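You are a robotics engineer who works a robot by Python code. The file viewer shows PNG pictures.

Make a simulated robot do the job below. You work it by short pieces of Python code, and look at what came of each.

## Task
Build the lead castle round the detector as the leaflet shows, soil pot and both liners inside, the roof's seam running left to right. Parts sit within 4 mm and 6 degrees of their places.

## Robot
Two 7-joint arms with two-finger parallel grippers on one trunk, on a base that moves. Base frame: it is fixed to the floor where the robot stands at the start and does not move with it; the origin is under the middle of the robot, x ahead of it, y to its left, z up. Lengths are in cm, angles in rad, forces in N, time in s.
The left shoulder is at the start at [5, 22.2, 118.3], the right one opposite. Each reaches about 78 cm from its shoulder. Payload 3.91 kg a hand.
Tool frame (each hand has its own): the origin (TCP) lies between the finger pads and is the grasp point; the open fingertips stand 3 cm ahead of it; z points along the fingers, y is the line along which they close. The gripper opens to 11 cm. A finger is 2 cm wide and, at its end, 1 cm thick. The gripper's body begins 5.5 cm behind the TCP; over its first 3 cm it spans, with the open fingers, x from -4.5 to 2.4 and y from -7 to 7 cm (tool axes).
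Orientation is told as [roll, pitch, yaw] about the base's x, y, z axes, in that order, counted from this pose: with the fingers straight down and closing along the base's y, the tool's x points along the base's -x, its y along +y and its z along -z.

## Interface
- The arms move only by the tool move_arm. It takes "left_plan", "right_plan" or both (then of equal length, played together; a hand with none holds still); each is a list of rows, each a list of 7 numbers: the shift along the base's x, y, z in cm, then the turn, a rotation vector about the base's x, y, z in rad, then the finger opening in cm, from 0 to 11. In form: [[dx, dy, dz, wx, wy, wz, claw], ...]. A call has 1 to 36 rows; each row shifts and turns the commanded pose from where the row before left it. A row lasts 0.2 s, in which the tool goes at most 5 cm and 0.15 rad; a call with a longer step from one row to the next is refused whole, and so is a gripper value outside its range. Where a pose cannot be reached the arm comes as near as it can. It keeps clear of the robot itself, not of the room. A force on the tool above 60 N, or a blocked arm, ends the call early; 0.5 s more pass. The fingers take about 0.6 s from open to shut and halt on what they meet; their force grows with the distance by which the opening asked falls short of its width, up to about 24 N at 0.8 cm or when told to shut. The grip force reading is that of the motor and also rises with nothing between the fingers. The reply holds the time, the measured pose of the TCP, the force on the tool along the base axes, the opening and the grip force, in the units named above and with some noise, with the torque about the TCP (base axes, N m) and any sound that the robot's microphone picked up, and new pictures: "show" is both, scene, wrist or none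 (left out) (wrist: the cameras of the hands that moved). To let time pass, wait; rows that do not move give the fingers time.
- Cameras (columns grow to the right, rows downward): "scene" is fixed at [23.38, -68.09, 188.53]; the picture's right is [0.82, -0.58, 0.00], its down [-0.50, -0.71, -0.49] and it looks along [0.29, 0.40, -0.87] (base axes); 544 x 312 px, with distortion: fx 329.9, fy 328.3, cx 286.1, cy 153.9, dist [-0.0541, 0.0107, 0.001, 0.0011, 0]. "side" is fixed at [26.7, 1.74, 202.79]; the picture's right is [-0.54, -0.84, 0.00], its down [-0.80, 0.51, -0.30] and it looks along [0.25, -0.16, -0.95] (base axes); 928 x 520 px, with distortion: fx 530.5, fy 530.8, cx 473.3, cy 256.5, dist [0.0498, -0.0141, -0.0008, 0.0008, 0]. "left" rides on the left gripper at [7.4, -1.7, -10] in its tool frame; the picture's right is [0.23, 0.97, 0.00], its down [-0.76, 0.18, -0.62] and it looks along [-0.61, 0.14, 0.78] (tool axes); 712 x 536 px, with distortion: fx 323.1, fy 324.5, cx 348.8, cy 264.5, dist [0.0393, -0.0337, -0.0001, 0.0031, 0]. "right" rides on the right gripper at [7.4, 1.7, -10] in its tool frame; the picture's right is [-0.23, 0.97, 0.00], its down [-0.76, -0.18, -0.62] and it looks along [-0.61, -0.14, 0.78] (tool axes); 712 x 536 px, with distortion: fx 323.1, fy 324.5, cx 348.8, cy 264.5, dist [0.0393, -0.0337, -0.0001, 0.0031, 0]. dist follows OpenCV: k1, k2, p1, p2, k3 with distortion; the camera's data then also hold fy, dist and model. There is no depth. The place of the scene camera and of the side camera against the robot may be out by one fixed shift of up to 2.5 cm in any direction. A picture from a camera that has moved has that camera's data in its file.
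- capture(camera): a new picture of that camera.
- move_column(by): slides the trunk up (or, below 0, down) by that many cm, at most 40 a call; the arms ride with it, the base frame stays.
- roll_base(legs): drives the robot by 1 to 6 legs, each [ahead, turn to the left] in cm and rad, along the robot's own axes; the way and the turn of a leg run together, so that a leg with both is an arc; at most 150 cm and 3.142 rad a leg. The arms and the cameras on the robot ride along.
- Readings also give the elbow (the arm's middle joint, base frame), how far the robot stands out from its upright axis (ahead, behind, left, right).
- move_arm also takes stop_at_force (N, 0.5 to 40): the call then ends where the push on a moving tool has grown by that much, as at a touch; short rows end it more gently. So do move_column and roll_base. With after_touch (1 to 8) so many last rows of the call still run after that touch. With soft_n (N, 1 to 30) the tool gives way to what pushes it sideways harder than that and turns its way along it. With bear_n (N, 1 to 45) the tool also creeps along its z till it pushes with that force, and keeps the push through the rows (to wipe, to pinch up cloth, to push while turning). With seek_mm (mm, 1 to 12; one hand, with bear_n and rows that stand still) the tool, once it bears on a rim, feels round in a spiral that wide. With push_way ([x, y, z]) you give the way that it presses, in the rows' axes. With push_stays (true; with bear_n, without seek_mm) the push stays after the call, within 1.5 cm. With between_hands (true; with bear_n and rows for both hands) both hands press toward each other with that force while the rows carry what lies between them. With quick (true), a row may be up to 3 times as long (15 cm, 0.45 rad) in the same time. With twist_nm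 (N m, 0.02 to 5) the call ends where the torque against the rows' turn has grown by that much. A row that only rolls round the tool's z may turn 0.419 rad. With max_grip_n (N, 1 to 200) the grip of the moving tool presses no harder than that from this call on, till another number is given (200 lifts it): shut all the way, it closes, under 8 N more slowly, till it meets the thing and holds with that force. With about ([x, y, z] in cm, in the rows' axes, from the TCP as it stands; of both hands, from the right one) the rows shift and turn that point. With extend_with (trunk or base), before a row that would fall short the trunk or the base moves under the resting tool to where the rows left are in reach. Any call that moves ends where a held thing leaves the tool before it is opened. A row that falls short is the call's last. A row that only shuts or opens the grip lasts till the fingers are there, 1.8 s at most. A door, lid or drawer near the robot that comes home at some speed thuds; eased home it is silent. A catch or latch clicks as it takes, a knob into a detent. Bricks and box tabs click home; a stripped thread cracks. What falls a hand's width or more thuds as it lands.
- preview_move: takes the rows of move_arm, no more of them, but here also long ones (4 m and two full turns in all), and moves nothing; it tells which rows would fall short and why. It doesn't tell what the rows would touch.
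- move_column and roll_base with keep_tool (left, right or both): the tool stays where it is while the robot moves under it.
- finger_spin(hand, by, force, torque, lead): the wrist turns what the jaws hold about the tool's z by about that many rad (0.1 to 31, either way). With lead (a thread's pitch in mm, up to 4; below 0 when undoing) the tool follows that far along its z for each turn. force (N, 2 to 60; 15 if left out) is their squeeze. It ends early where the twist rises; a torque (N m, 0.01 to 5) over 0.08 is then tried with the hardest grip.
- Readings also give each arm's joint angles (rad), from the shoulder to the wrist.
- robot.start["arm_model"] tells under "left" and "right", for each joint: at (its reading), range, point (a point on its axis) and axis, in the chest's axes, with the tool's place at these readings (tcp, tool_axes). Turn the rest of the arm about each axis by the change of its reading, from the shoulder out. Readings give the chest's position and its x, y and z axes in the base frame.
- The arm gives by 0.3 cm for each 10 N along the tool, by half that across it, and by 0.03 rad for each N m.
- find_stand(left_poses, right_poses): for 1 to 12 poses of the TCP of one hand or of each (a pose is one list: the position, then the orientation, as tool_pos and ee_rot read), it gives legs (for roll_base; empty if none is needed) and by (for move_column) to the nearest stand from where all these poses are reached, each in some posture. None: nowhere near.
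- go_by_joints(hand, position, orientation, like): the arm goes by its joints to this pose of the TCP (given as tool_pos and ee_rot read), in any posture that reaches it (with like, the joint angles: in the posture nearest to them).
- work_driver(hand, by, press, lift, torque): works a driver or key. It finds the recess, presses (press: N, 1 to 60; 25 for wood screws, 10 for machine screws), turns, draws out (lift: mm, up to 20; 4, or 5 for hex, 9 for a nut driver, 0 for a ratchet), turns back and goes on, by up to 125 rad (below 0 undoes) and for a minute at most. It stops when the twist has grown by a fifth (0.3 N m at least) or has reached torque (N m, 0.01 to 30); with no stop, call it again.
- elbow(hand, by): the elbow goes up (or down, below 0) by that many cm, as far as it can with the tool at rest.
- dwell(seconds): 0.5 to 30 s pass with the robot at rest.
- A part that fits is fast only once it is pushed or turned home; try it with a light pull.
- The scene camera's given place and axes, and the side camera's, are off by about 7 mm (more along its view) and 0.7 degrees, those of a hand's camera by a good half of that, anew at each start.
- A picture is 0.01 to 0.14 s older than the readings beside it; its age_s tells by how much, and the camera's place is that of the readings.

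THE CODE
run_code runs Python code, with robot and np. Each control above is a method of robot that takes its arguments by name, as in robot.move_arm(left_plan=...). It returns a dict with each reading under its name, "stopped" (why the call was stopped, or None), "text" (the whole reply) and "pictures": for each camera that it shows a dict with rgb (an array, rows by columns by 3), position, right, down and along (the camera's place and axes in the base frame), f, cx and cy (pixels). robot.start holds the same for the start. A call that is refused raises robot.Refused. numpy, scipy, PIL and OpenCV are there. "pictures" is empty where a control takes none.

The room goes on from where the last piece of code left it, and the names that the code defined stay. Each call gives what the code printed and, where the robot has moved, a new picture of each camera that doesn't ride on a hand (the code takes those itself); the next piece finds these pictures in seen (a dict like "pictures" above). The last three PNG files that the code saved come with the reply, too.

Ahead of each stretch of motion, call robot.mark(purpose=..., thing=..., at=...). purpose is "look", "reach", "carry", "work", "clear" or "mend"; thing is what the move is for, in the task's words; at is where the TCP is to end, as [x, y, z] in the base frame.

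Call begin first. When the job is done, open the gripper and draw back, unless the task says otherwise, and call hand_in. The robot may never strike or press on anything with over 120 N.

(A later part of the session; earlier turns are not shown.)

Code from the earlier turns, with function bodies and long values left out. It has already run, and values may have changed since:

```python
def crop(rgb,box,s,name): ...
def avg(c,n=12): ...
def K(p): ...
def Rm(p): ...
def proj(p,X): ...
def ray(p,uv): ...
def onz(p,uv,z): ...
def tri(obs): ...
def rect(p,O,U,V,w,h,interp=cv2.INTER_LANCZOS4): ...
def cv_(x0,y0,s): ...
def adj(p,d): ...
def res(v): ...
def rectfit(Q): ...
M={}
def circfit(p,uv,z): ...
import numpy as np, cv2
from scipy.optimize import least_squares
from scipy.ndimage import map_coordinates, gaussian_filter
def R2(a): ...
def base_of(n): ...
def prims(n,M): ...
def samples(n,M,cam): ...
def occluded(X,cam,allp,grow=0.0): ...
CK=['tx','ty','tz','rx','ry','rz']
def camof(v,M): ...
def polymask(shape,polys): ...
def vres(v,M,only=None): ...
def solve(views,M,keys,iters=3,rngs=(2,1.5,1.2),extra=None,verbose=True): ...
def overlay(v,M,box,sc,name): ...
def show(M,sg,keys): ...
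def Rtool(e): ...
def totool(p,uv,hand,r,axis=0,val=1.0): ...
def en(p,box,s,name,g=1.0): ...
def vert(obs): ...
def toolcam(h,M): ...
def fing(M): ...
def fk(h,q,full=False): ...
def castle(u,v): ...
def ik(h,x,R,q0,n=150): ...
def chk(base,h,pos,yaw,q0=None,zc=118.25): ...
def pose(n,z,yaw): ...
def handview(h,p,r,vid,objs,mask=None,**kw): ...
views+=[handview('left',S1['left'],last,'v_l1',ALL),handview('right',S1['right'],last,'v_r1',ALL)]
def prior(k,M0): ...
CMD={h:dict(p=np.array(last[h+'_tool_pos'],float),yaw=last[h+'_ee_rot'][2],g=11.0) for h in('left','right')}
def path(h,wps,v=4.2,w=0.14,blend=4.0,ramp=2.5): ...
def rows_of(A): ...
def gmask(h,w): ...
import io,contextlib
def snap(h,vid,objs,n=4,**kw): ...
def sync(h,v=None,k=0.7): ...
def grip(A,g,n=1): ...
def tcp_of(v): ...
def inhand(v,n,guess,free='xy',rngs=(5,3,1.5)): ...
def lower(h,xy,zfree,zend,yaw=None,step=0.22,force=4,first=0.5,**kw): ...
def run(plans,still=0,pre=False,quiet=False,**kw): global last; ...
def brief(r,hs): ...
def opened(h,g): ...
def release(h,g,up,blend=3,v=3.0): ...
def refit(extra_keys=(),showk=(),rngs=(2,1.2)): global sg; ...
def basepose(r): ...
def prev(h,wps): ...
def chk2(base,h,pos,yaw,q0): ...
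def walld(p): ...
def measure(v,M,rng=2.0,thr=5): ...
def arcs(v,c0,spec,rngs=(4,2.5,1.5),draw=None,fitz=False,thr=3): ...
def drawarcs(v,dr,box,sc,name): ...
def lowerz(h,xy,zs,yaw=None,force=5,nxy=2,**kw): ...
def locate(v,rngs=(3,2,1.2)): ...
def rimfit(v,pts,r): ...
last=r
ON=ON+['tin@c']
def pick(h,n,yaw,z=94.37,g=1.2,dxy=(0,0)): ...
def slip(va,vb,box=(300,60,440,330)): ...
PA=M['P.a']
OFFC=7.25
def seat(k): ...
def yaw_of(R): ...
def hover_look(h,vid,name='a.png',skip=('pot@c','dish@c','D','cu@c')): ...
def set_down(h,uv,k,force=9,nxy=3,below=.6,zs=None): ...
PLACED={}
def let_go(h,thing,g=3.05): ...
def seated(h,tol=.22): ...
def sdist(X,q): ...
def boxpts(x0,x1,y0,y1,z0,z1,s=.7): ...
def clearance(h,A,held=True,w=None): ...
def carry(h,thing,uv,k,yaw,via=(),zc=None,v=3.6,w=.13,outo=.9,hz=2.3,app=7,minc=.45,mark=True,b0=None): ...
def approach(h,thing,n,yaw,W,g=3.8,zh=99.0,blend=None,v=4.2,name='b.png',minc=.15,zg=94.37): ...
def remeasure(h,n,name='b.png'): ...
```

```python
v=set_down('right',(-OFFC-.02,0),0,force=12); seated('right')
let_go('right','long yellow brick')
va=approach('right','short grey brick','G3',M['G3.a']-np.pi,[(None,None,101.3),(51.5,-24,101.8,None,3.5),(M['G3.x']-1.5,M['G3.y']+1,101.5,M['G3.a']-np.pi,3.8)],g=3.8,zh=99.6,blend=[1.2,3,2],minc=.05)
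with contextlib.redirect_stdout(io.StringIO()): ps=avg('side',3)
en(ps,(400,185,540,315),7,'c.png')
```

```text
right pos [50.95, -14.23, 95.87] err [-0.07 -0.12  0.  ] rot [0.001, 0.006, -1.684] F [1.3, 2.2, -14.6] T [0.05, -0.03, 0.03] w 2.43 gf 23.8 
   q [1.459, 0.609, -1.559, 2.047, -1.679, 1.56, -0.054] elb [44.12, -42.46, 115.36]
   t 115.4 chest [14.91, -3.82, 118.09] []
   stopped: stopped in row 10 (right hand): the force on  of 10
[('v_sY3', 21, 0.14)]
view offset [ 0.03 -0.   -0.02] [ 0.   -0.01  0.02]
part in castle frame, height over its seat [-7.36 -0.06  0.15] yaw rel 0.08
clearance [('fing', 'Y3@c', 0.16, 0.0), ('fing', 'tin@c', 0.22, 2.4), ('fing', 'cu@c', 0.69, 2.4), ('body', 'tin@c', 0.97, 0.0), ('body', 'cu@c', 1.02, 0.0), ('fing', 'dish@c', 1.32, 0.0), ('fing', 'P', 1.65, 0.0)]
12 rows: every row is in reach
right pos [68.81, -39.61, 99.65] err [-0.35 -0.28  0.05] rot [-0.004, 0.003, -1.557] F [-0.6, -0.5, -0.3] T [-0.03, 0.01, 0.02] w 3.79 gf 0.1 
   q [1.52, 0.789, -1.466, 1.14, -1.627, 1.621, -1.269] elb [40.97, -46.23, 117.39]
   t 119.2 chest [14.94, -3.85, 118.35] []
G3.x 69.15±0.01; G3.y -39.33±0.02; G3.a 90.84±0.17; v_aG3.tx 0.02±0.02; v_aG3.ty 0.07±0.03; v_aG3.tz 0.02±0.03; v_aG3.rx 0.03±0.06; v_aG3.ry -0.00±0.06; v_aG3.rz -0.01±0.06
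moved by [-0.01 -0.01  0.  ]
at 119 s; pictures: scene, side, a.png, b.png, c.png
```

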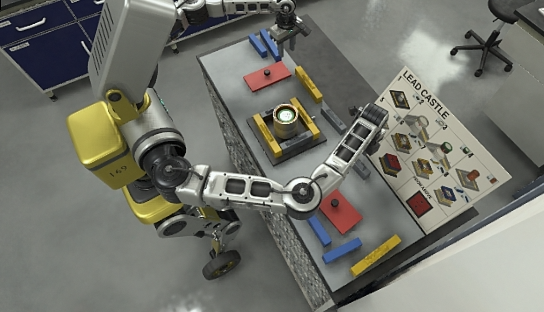

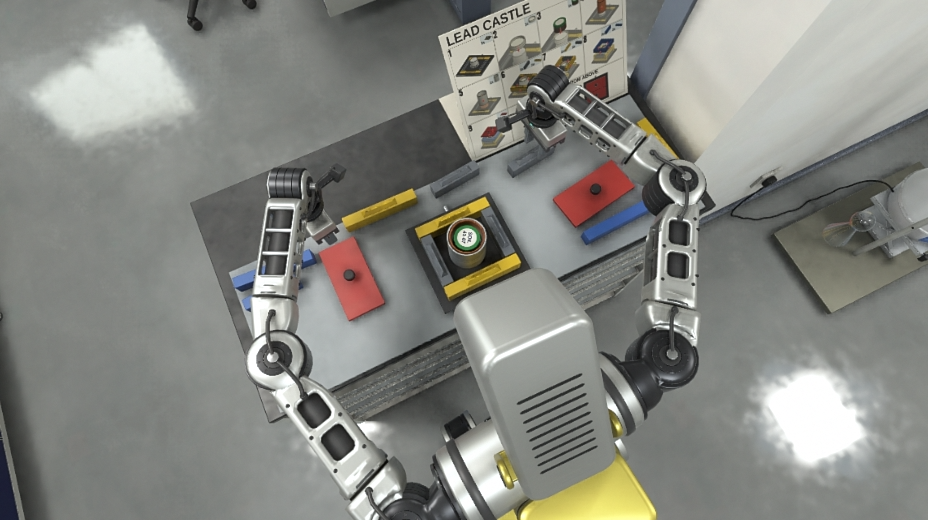

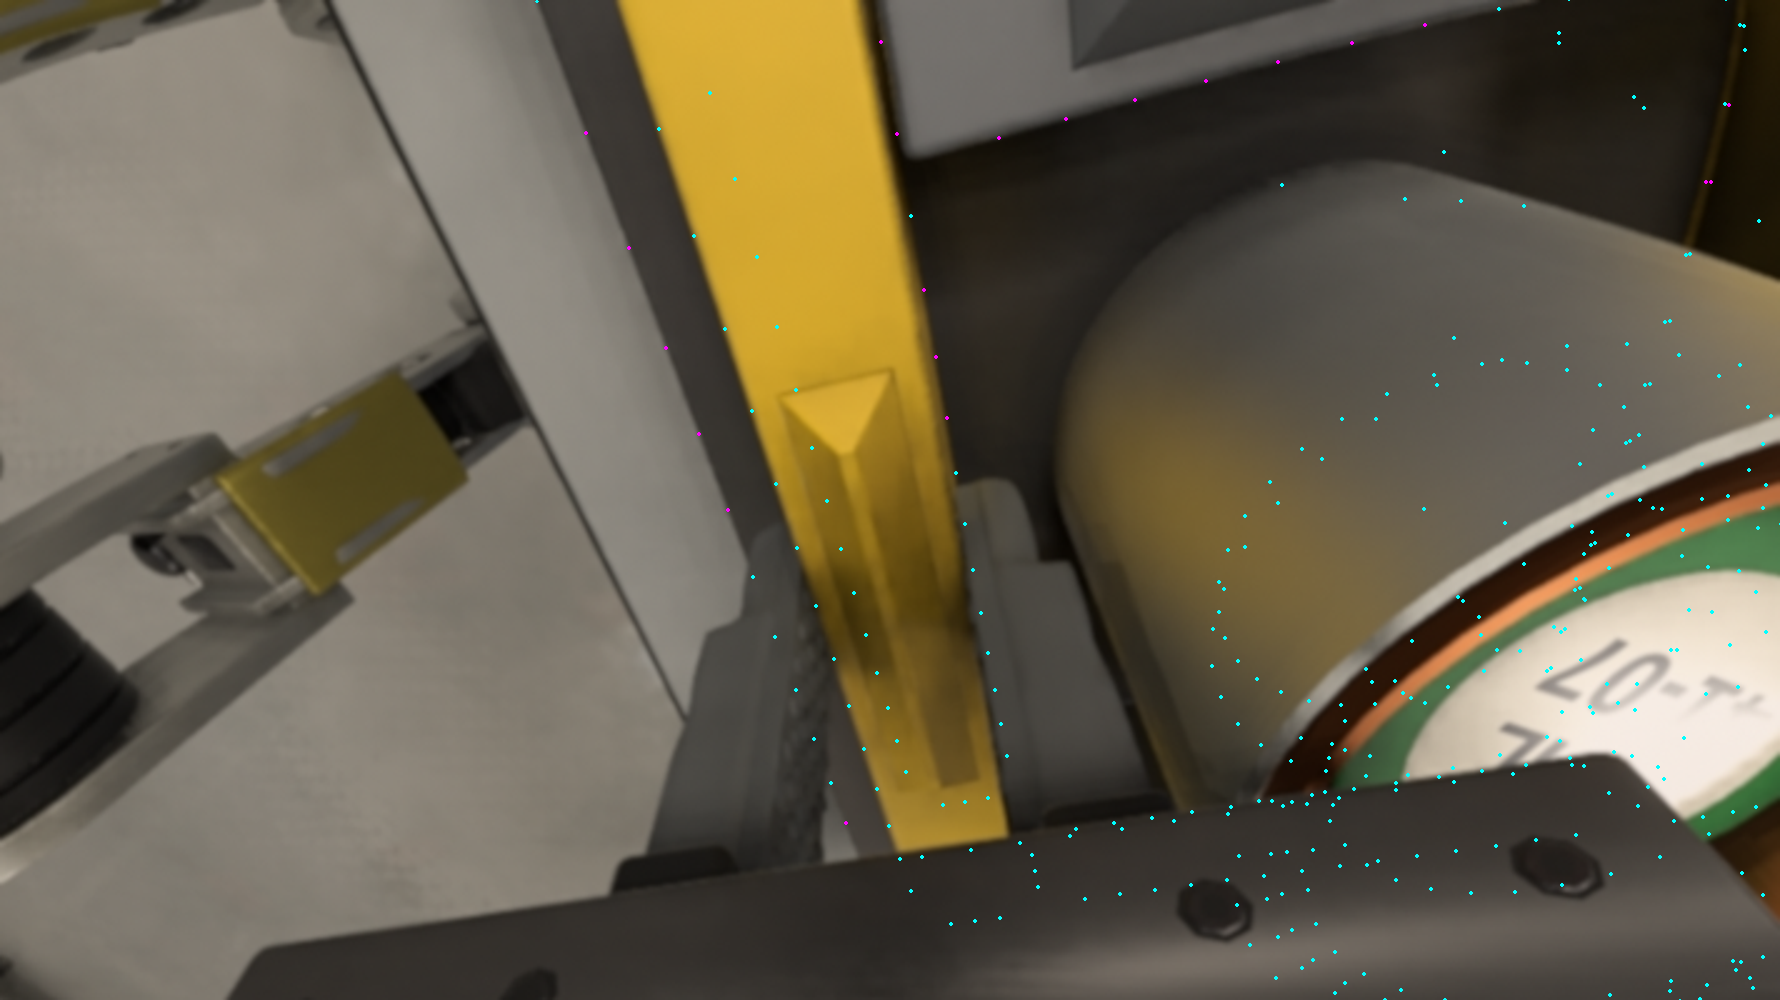

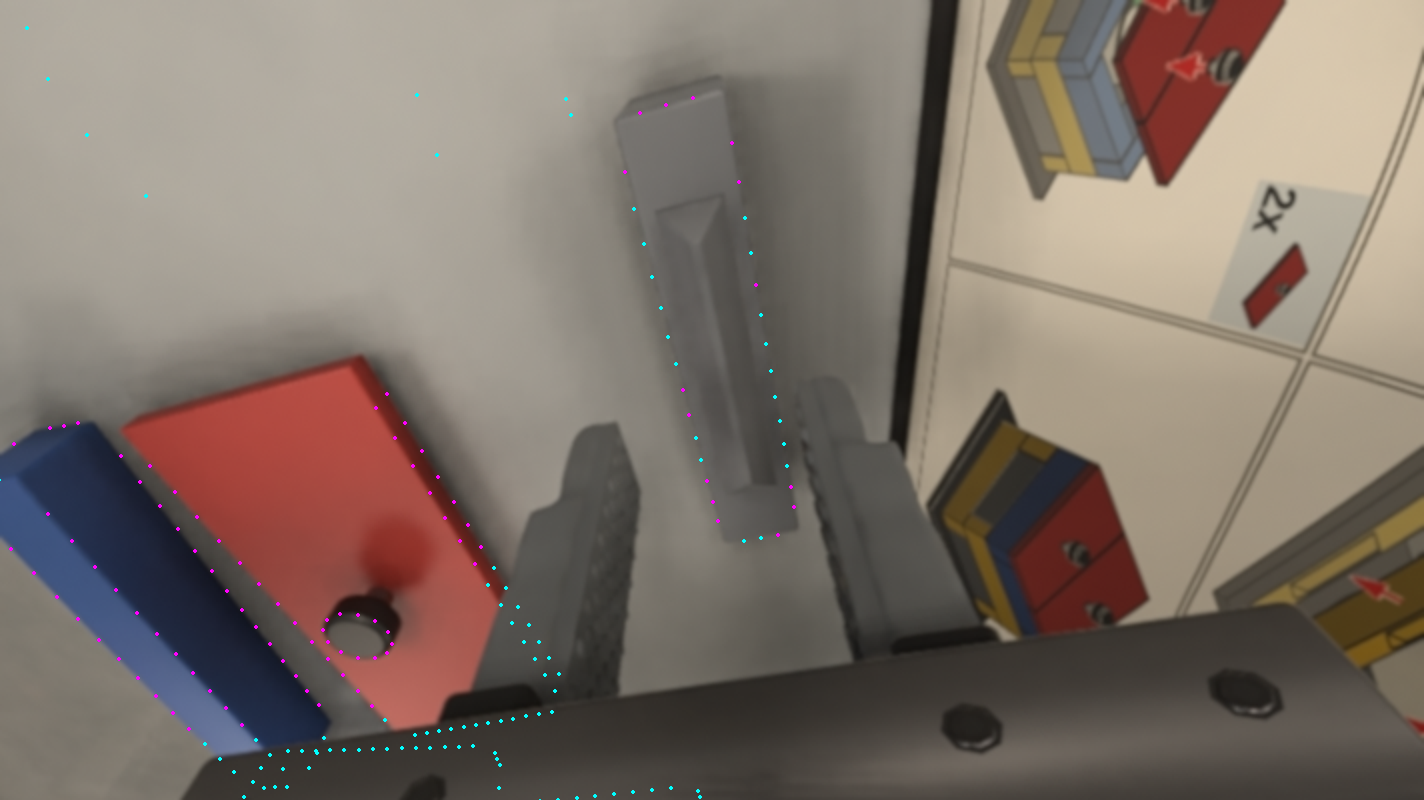

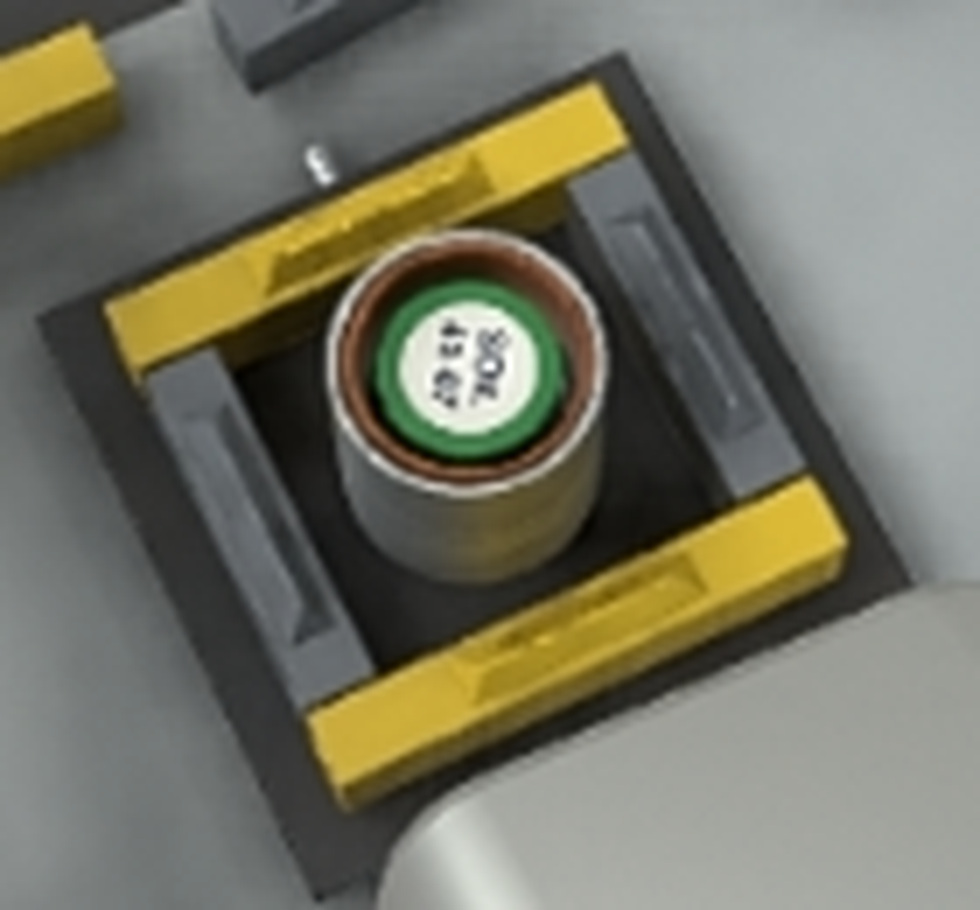

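```python
def tocastle(xy): return (R2(-M['P.a'])[:2,:2]@(np.array(xy[:2])-[M['P.x'],M['P.y']]))
HEADM=polymask((520,928),[[(450,300),(462,292),(528,265),(560,270),(640,420),(480,520)]])
def survey(names,free='xya',tin=True,masks=None):
    with contextlib.redirect_stdout(io.StringIO()): ps=avg('side',3); pc=avg('scene',3)
    us=dict(id='s_a',cam='side',p=ps,objs=list(ON),skip=[n for n in ON if n not in names],mask=HEADM if masks is None else masks[0]); uc=dict(id='s_b',cam='scene',p=pc,objs=list(ON),skip=us['skip'],mask=np.zeros((312,544),bool) if masks is None else masks[1])
    M2=dict(M); ks=[n+'.'+k for n in names for k in free]; sg=solve([us,uc],M2,ks,rngs=(1.2,1.0))
    for n in names:
        uv,k=PLACED[n]; print(n,'off its place',(tocastle([M2[n+'.x'],M2[n+'.y']])-uv).round(2),'dz',round(M2[n+'.z']-M[n+'.z'],2),'yaw',round(np.degrees(M2[n+'.a']-M[n+'.a']),2),'±',round(sg[n+'.x'],2),round(sg[n+'.y'],2))
    if tin:
        # bright rim line of the grey liner in the side picture
        p=camof(us,M); img=ps['f32'].min(-1); c=np.array([M['tin@c.x'],M['tin@c.y']])
        for it in range(3):
            t=np.linspace(0,2*np.pi,60,endpoint=False); rr=np.linspace(3.45,4.4,39); E=np.c_[np.cos(t),np.sin(t)]
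            X=np.concatenate([c+rr[None,:,None]*E[:,None],np.full((60,39,1),100.48)],-1).reshape(-1,3); uv=proj(p,X)
            I=map_coordinates(img,[uv[:,1],uv[:,0]],order=3).reshape(60,39); rm=rr[I.argmax(1)]
            s=least_squares(lambda x:rm-x[2]-E@x[:2],[0,0,3.9],loss='cauchy',f_scale=.05); c=c+s.x[:2]
        print('grey liner off the axis',tocastle(c).round(2),'r',s.x[2].round(2)); M['tin@c.x'],M['tin@c.y']=c
        print('pot off the axis',tocastle(arcs(us,[58.35,-15.08],[(99.35,2.02,180,150)],rngs=(1.2,1))[0]).round(2))
    return us,uc,M2
us,uc,M2=survey(list(PLACED),'xyza')
overlay(us,M2,(400,185,540,315),7,'a.png'); overlay(uc,M2,(240,90,340,175),9,'b.png')
```

```text
[('s_a', 99, 0.11), ('s_b', 104, 0.09)]
G1@c off its place [0.44 0.03] dz -0.33 yaw -0.42 ± 0.13 0.05
G4@c off its place [ 0.25 -0.07] dz 0.06 yaw 0.21 ± 0.11 0.04
Y2@c off its place [0.02 0.06] dz 0.07 yaw -0.08 ± 0.09 0.08
Y3@c off its place [ 0.01 -0.01] dz 0.04 yaw 0.04 ± 0.07 0.08
grey liner off the axis [-0.02  0.12] r 3.94
pot off the axis [ 0.14 -0.03]
at 119 s; pictures: a.png, b.png
```

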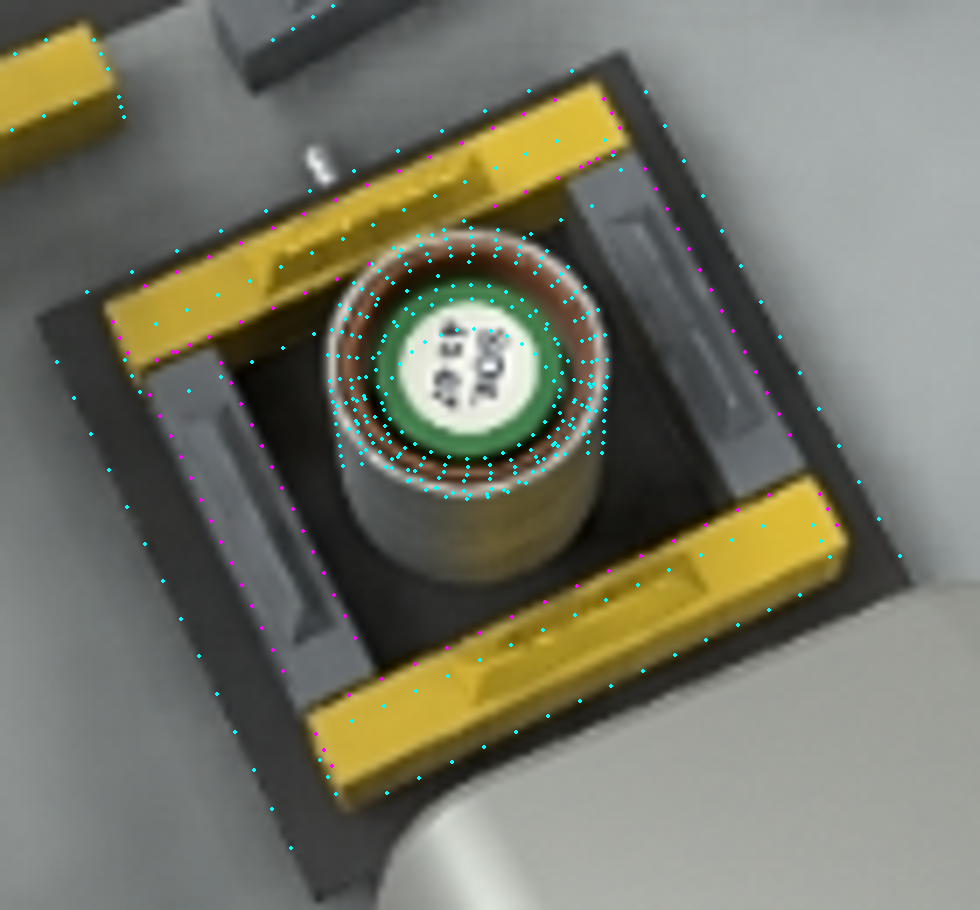

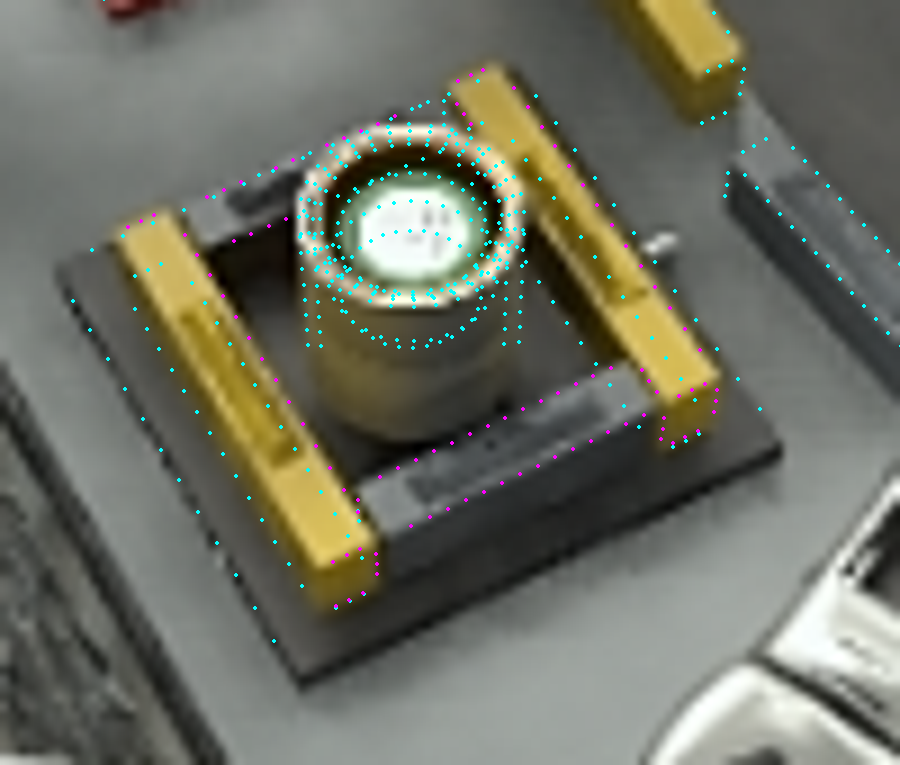

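```python
def approach(h,thing,n,yaw,W,g=3.8,zh=99.0,blend=None,v=4.2,name='b.png',minc=.05,zg=94.37):
    W=[tuple(w)[:4] for w in W]+[(M[n+'.x'],M[n+'.y'],zh,yaw)]
    A=path(h,W,blend=blend or [1.5]+[3]*(len(W)-2),v=v)
    far=np.linalg.norm(A[:,:2]-[M['P.x'],M['P.y']],axis=1)>12.5; i=min(np.argmax(far)+1,len(A)-2); A[i:,4]=g   # one clean change of the opening, away from the liner
    c=clearance(h,A,held=False); t=run({h:A},pre=True); assert 'every row' in t and c>minc
    robot.mark(purpose="reach",thing=thing,at=[M[n+'.x'],M[n+'.y'],zg])
    run({h:A}); return remeasure(h,n,name)
vg=pick('right','G3',M['G3.a']-np.pi)
assert 2.3<last['right_grip_width']<2.55
v=carry('right','short grey brick',(-OFFC,0),1,PA-np.pi/2,via=[(50.5,-25,102.8,PA-np.pi/2)],zc=102.8,app=0,minc=.8)
```

```text
right pos [69.2, -39.16, 94.3] err [ 0.05  0.17 -0.07] rot [-0.006, 0.003, -1.557] F [-2.6, 1.7, 1.7] T [0.02, -0.02, 0.0] w 2.44 gf 23.6 
   q [1.424, 0.757, -1.485, 1.093, -1.653, 1.515, -1.283] elb [41.32, -45.88, 114.97]
   t 121.2 chest [14.91, -3.84, 118.35] []
[('v_gG3', 48, 0.14)]
view offset [ 0.01 -0.01  0.01] [0.   0.02 0.02]
offset in tool [-0.09 -0.09  4.3 ]
clearance [('fing', 'tin@c', 1.56, 13.0), ('part', 'Y3@c', 1.58, 13.0), ('part', 'tin@c', 1.97, 9.7), ('fing', 'cu@c', 2.09, 13.0), ('part', 'cu@c', 2.49, 9.7), ('part', 'G4@c', 2.57, 13.0), ('part', 'G1@c', 2.58, 13.0)]
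14 rows: every row is in reach
right pos [50.74, -22.69, 102.59] err [0. 0. 0.] rot [0.003, 0.006, -1.675] F [0.1, 0.0, -0.3] T [-0.01, 0.01, 0.02] w 1.18 gf 0.0 
   q [1.553, 0.895, -1.422, 2.135, -1.51, 1.684, -0.258] elb [38.25, -48.73, 118.04]
   t 124.0 chest [15.0, -3.79, 118.14] []
[('v_hG3', 75, 0.29)]
view offset [-0.03 -0.05  0.01] [-0.08 -0.01 -0.01]
tcp [ 50.65 -22.69 102.61] part in castle frame [-6.76 -8.5   7.02] yaw rel 0.5 tilt [0.   0.01]
at 124 s; pictures: scene, side, a.png, b.png
```

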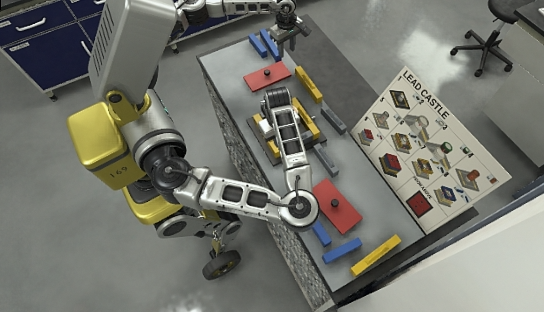

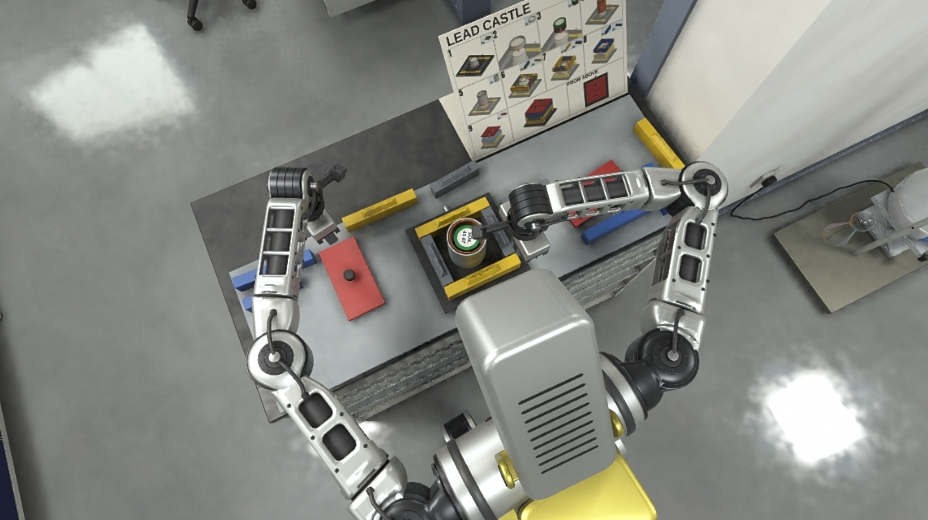

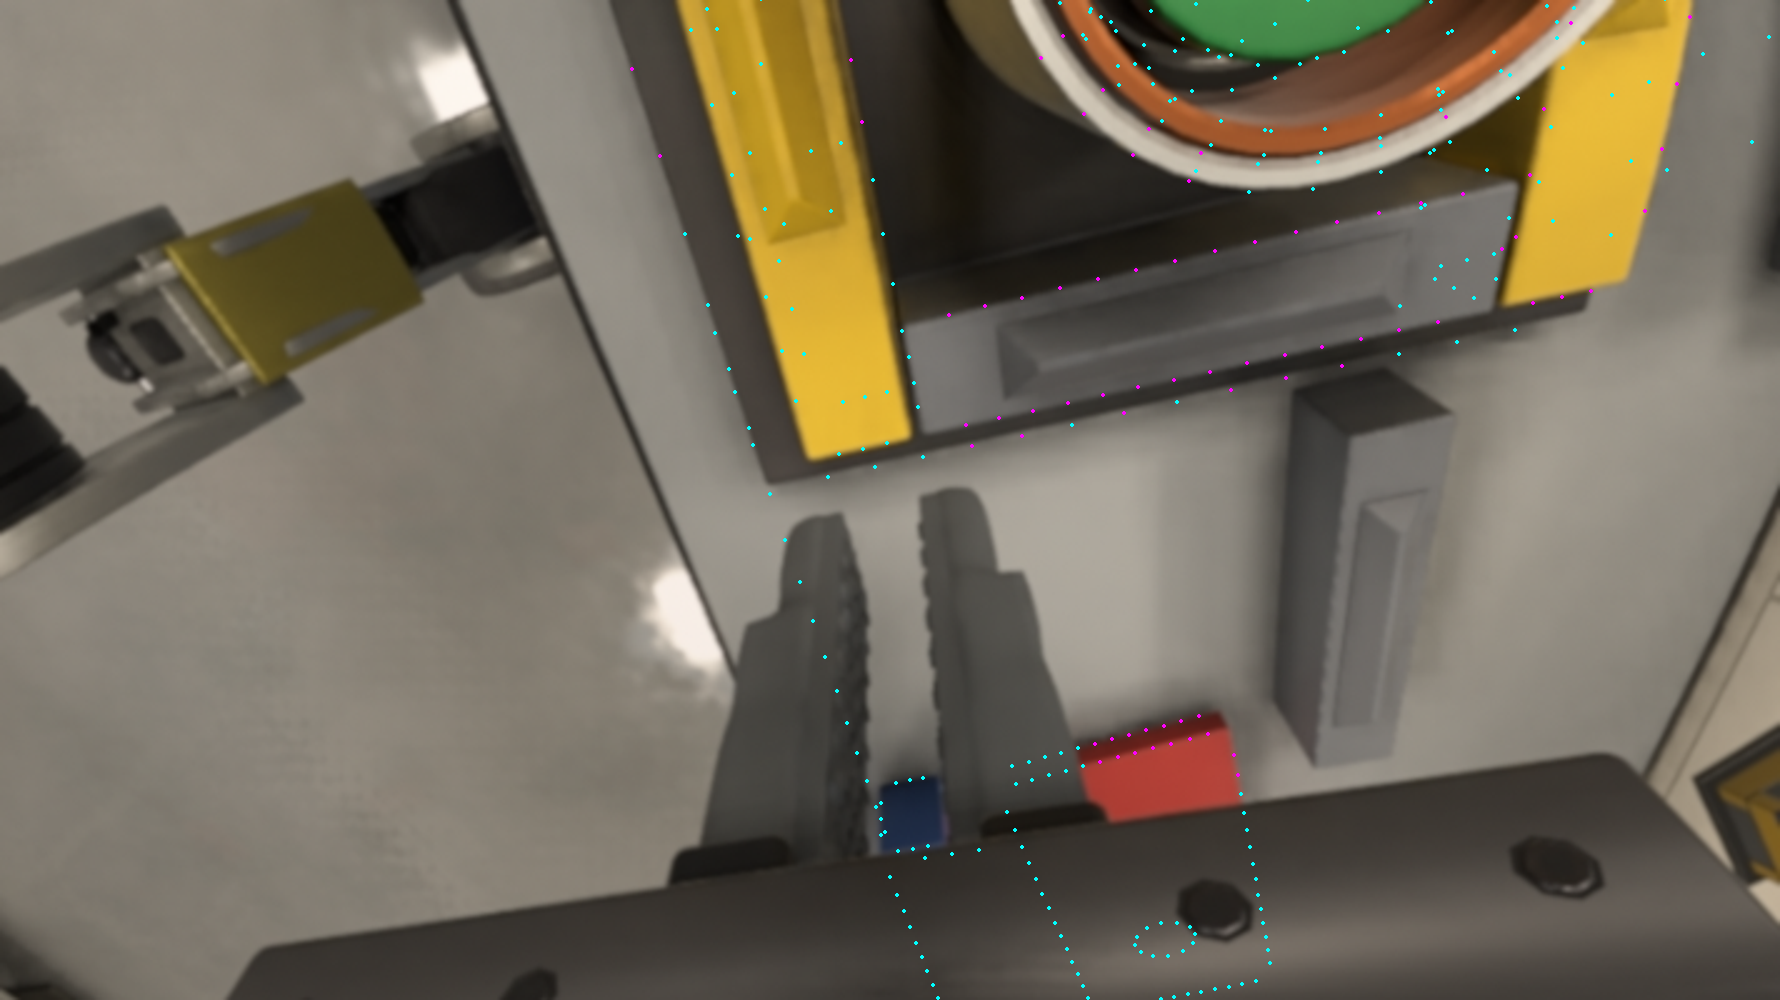

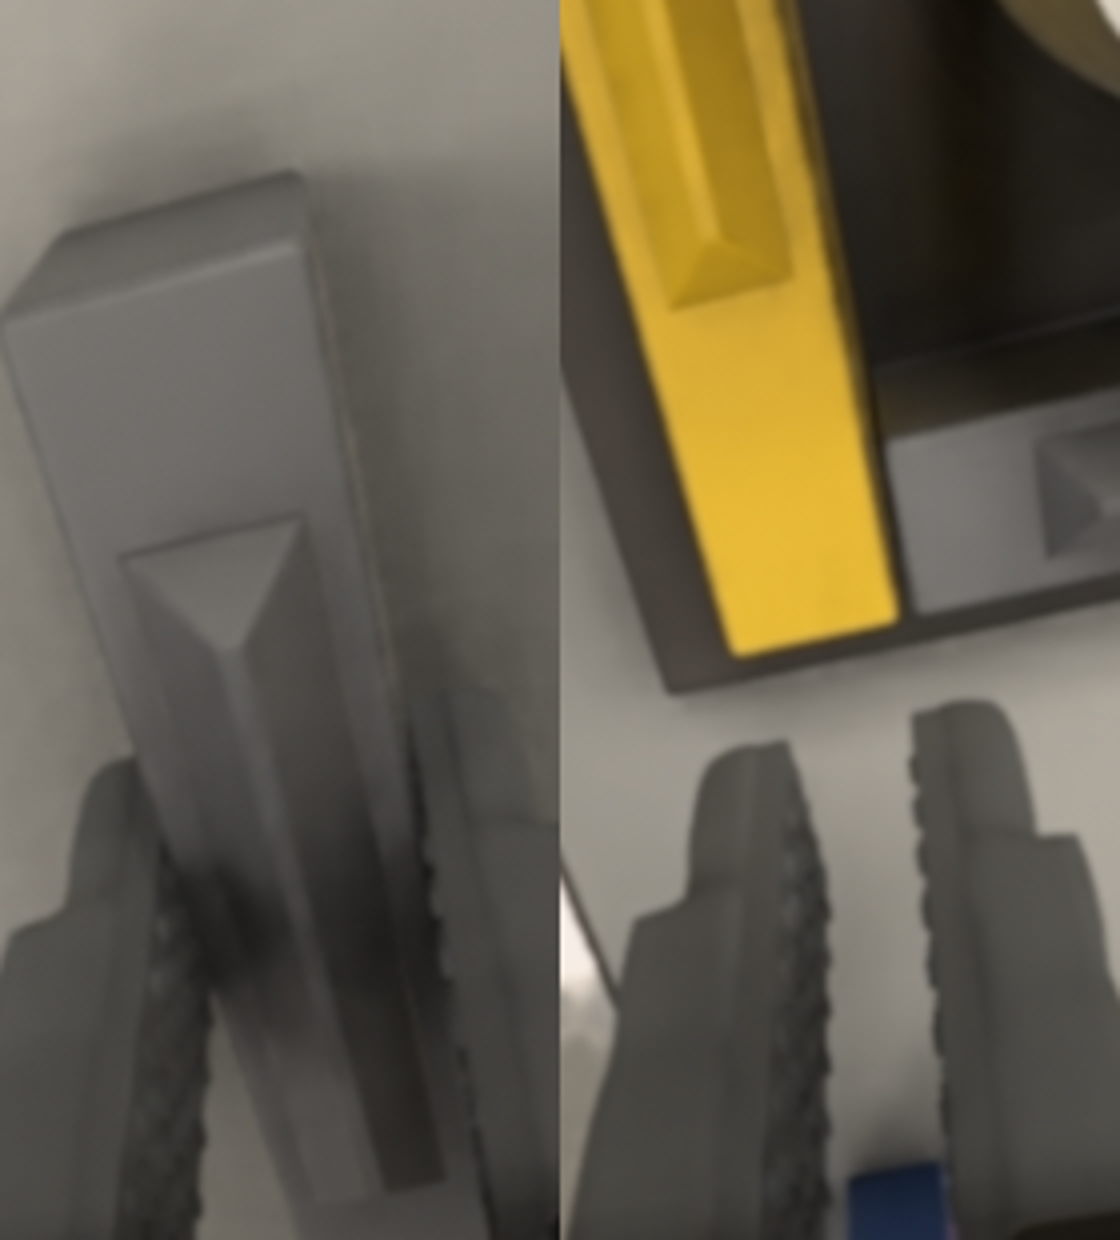

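```python
print(last['text'])
with contextlib.redirect_stdout(io.StringIO()): ps=avg('side',3); pc=avg('scene',3)
en(ps,(400,130,680,320),5,'a.png'); en(pc,(240,90,420,260),6,'b.png'); en(v['p'],(400,100,712,340),5,'c.png',.8)
```

```text
t: 124.0
left_tool_pos: [75.11, 8.64, 102.24]
left_ee_rot: [-0.004, 0.001, 1.641]
left_ft_force: [0.1, -0.5, -1.1]
left_torque: [0.0, 0.01, -0.02]
left_grip_width: 4.13
left_grasp_force: 0.0
left_joint angles: [1.684, 0.257, -1.716, 0.819, -1.415, 1.557, -0.916]
left_elbow: [50.17, 23.13, 120.96]
right_tool_pos: [50.74, -22.69, 102.59]
right_ee_rot: [0.003, 0.006, -1.675]
right_ft_force: [0.1, 0.0, -0.3]
right_torque: [-0.01, 0.01, 0.02]
right_grip_width: 1.18
right_grasp_force: 0.0
right_joint angles: [1.553, 0.895, -1.422, 2.135, -1.51, 1.684, -0.258]
right_elbow: [38.25, -48.73, 118.04]
right joints allow a turn about the tool's z of: [3.142, -2.618]
trunk travel left (down, up): [-42.3, 5.9]
robot x, y, heading: [15.19, -3.83, -0.031]
stands out: [65.6, 29.3, 34.5, 50.4]
chest position: [15.0, -3.79, 118.14]
chest axes: [[0.9995, -0.0328, 0.0], [0.0328, 0.9995, -0.0002], [0.0, 0.0002, 1.0]]
stops so far: 1
stopped in row 12 (right hand): the held thing left the tool; the commanded pose is now the measured one
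at 124 s; pictures: a.png, b.png, c.png
```

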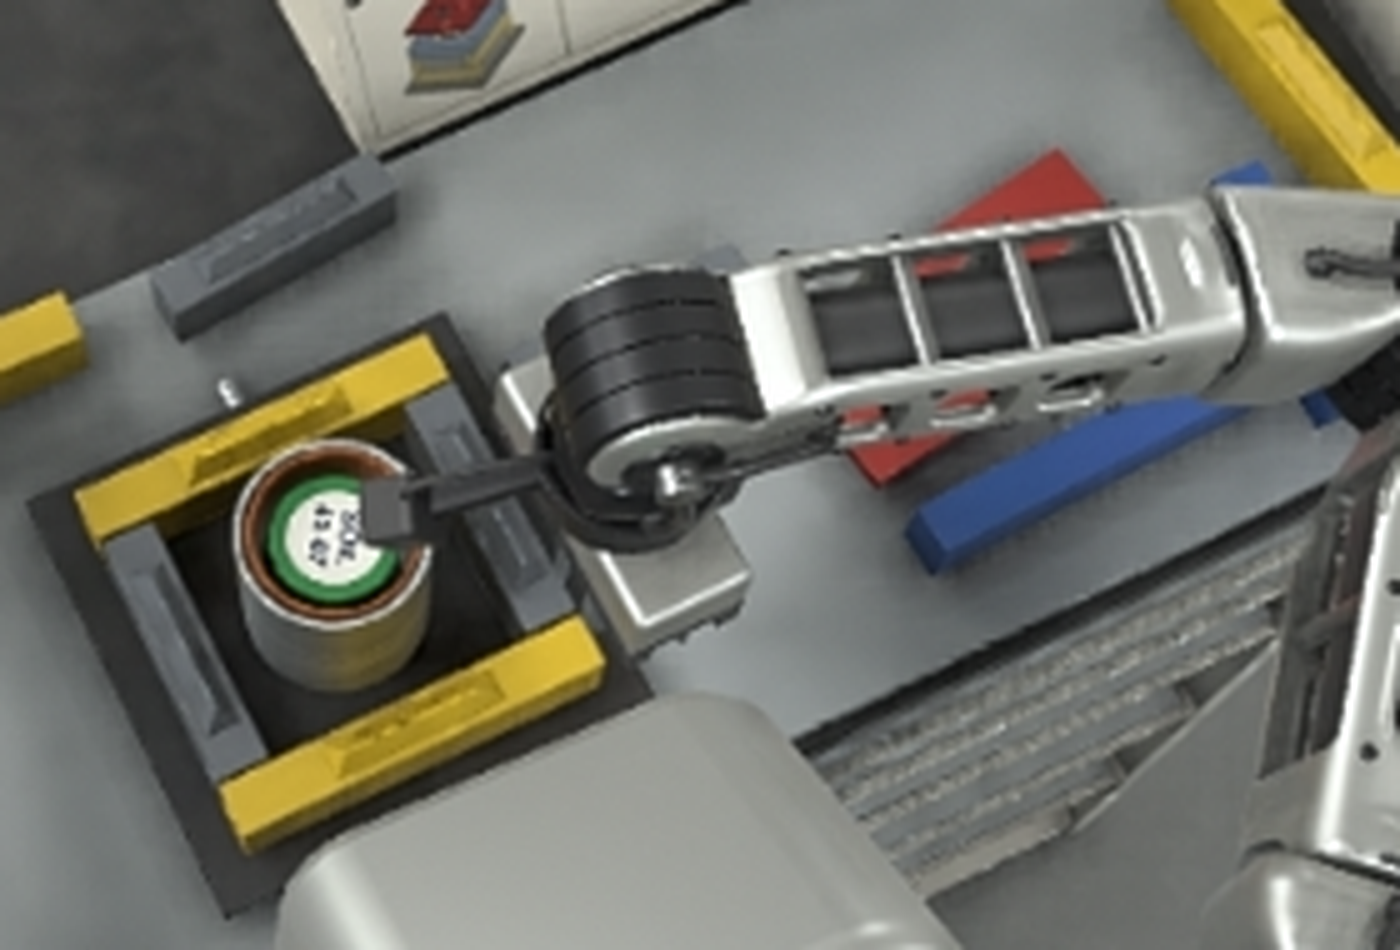

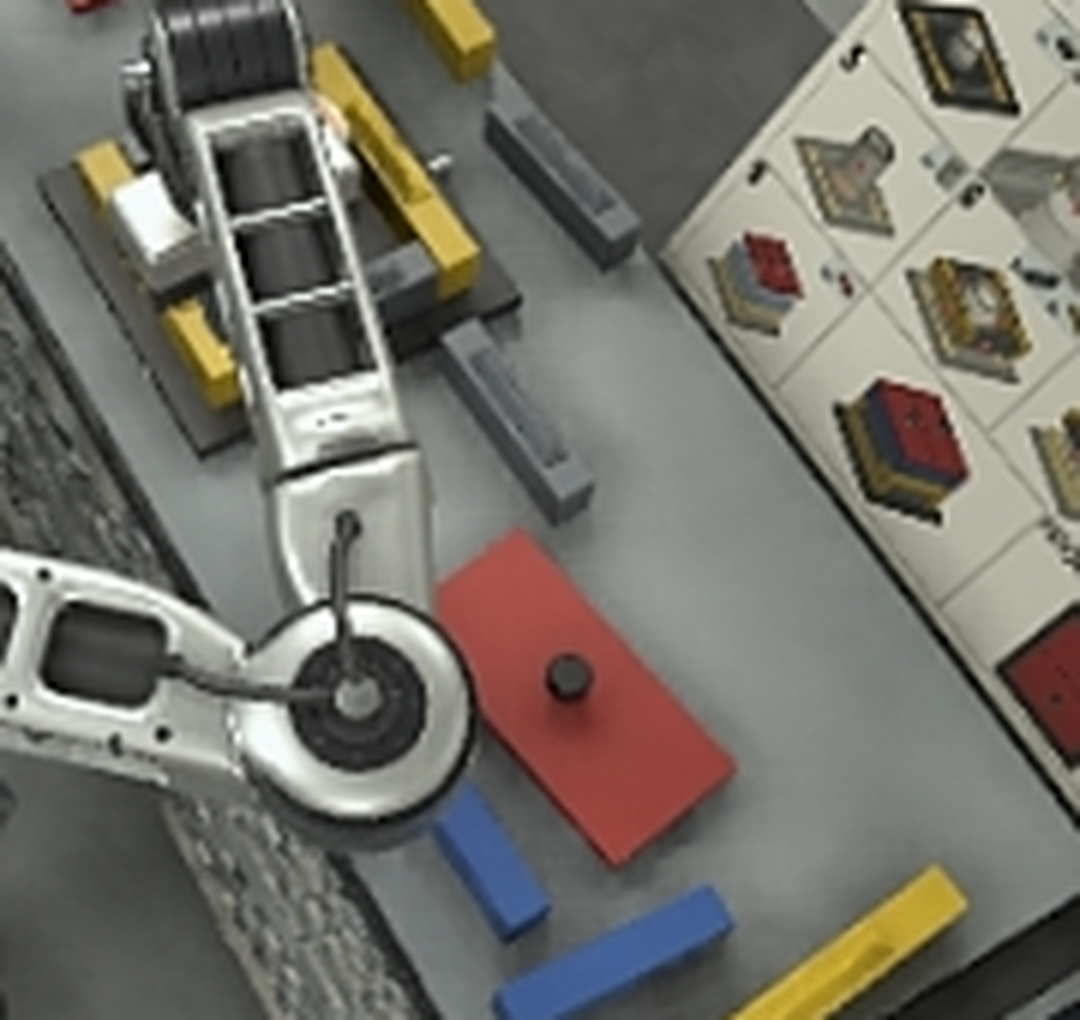

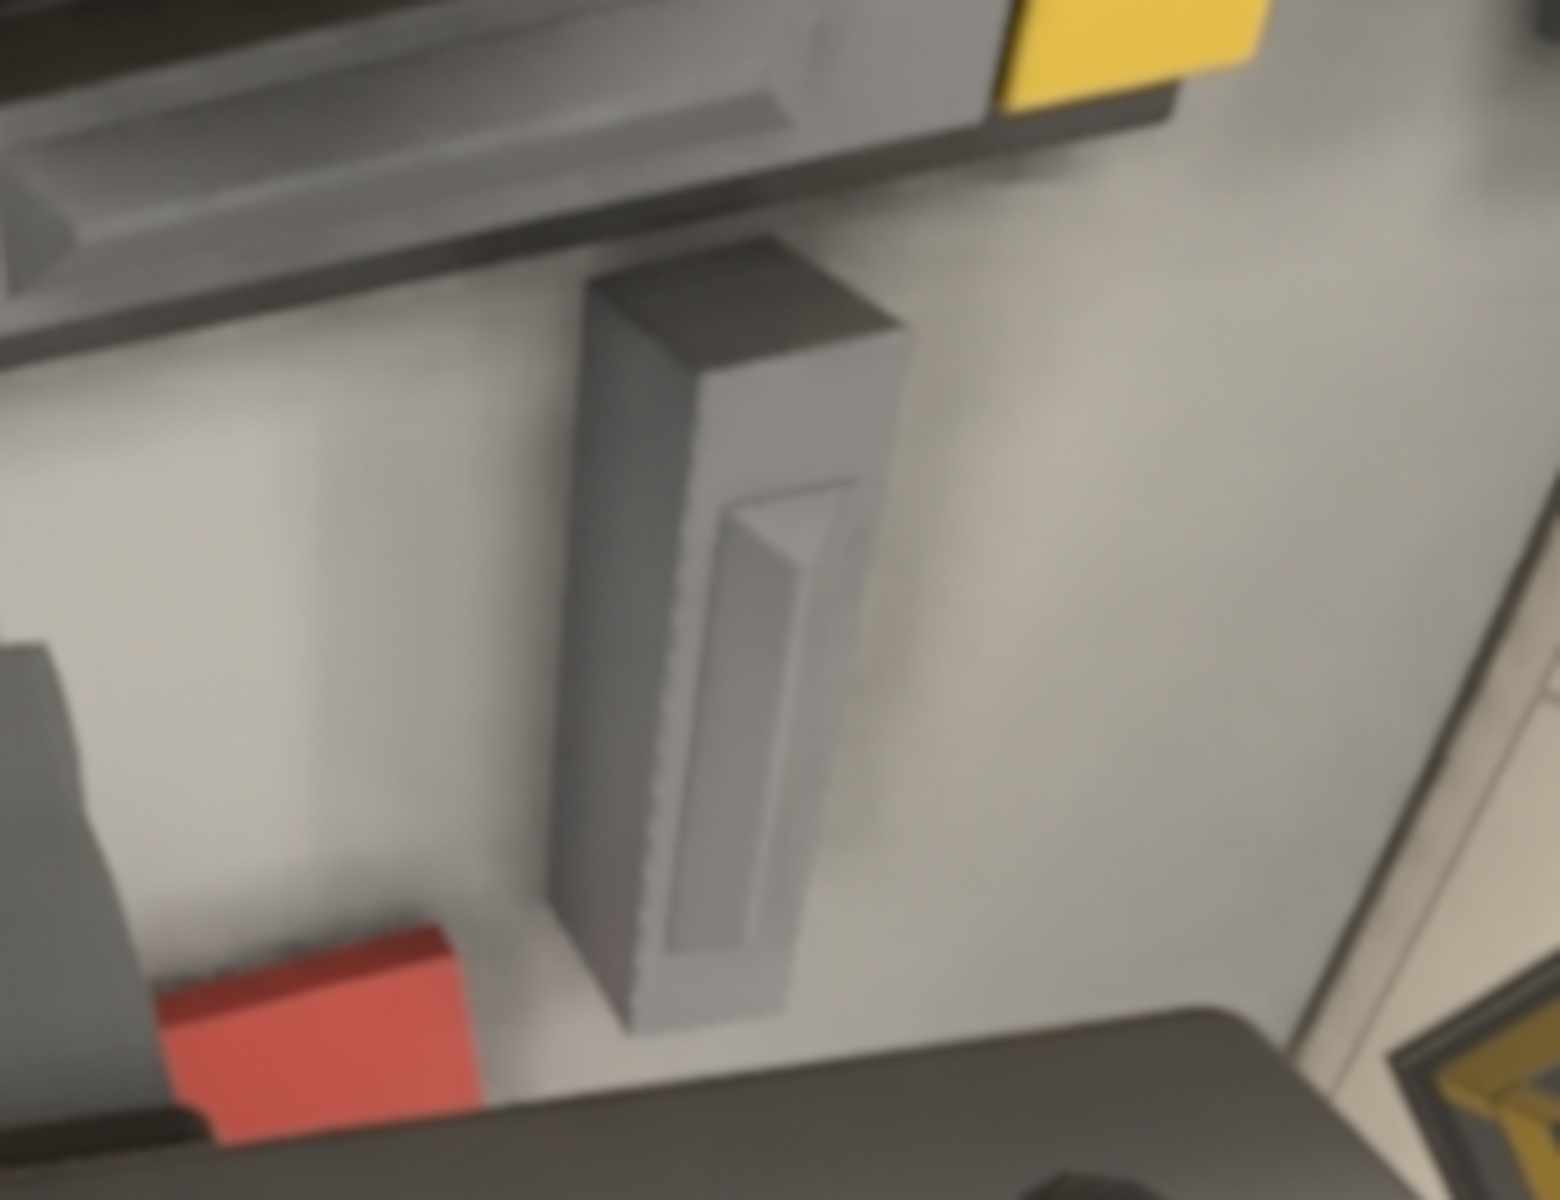

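```python
g5=cv_(400,100,5); pr=camof(v,M)
cc,a,L,W=rectfit(onz(pr,[g5(700,375),g5(908,325),g5(786,1010),g5(630,1035)],M['z0']+M['H'])); print(cc,np.degrees(a),L,W)
a=a%np.pi
n='G3@f'; M[n+'.x'],M[n+'.y'],M[n+'.a']=cc[0],cc[1],a; ON.append(n)
u=dict(v); u['objs']=list(ON); u['skip']=[m for m in ON if m!=n]
uc=dict(id='s_b',cam='scene',p=pc,objs=list(ON),skip=u['skip'],mask=np.zeros((312,544),bool))
sg=solve([u,uc],M,[n+'.'+k for k in 'xya'],rngs=(2,1.2)); show(M,sg,[n+'.'+k for k in 'xya'])
CMD['right']['g']=1.2
yaw=M[n+'.a']-np.pi
A=path('right',[(M[n+'.x']-1.5,M[n+'.y']+1.3,102.2,yaw),(M[n+'.x'],M[n+'.y'],99.5,yaw)],blend=2); A[1:,4]=4.0
clearance('right',A,held=False); t=run({'right':A},pre=True); assert 'every row' in t
robot.mark(purpose="mend",thing="short grey brick",at=[M[n+'.x'],M[n+'.y'],93.8])
run({'right':A})
va=snap('right','v_aG3f',ON,n=8); va['skip']=[n,'pot@c','dish@c','D','cu@c']; p,R=locate(va); CMD['right']['p']=p.copy()
u2=dict(va); u2['skip']=[m for m in ON if m!=n]
sg=solve([u,u2,uc],M,[n+'.'+k for k in 'xya'],rngs=(2,1.2)); show(M,sg,[n+'.'+k for k in 'xya'])
overlay(u2,M,(0,0,712,400),2.0,'a.png')
```

```text
[ 61.8  -32.7   93.36] 85.85287689103436 11.67314434990136 2.3305508418395555
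[('v_hG3', 36, 0.23), ('s_b', 35, 0.15)]
G3@f.x 61.80±0.01; G3@f.y -32.77±0.03; G3@f.a 85.55±0.22
clearance [('fing', 'G3@f', 2.9, 6.0), ('fing', 'G4@c', 4.22, 0.7), ('fing', 'tin@c', 4.62, 0.9), ('fing', 'Y3@c', 4.9, 1.3), ('fing', 'cu@c', 5.02, 0.9), ('fing', 'pot@c', 5.89, 0.9), ('fing', 'dish@c', 6.09, 0.9)]
6 rows: every row is in reach
right pos [62.02, -32.7, 99.54] err [0.22 0.07 0.04] rot [0.002, 0.004, -1.651] F [0.1, 0.6, -0.8] T [-0.01, 0.01, 0.0] w 4.0 gf 0.1 
   q [1.484, 0.915, -1.44, 1.625, -1.618, 1.63, -0.819] elb [38.43, -49.05, 116.69]
   t 125.5 chest [15.0, -3.79, 118.14] []
[('v_aG3f', 45, 0.38)]
view offset [-0.04 -0.01 -0.06] [ 0.02  0.   -0.03]
[('v_hG3', 35, 0.33), ('v_aG3f', 16, 0.85), ('s_b', 34, 0.11)]
G3@f.x 61.82±0.01; G3@f.y -32.83±0.02; G3@f.a 85.46±0.21
at 126 s; pictures: scene, side, a.png
```

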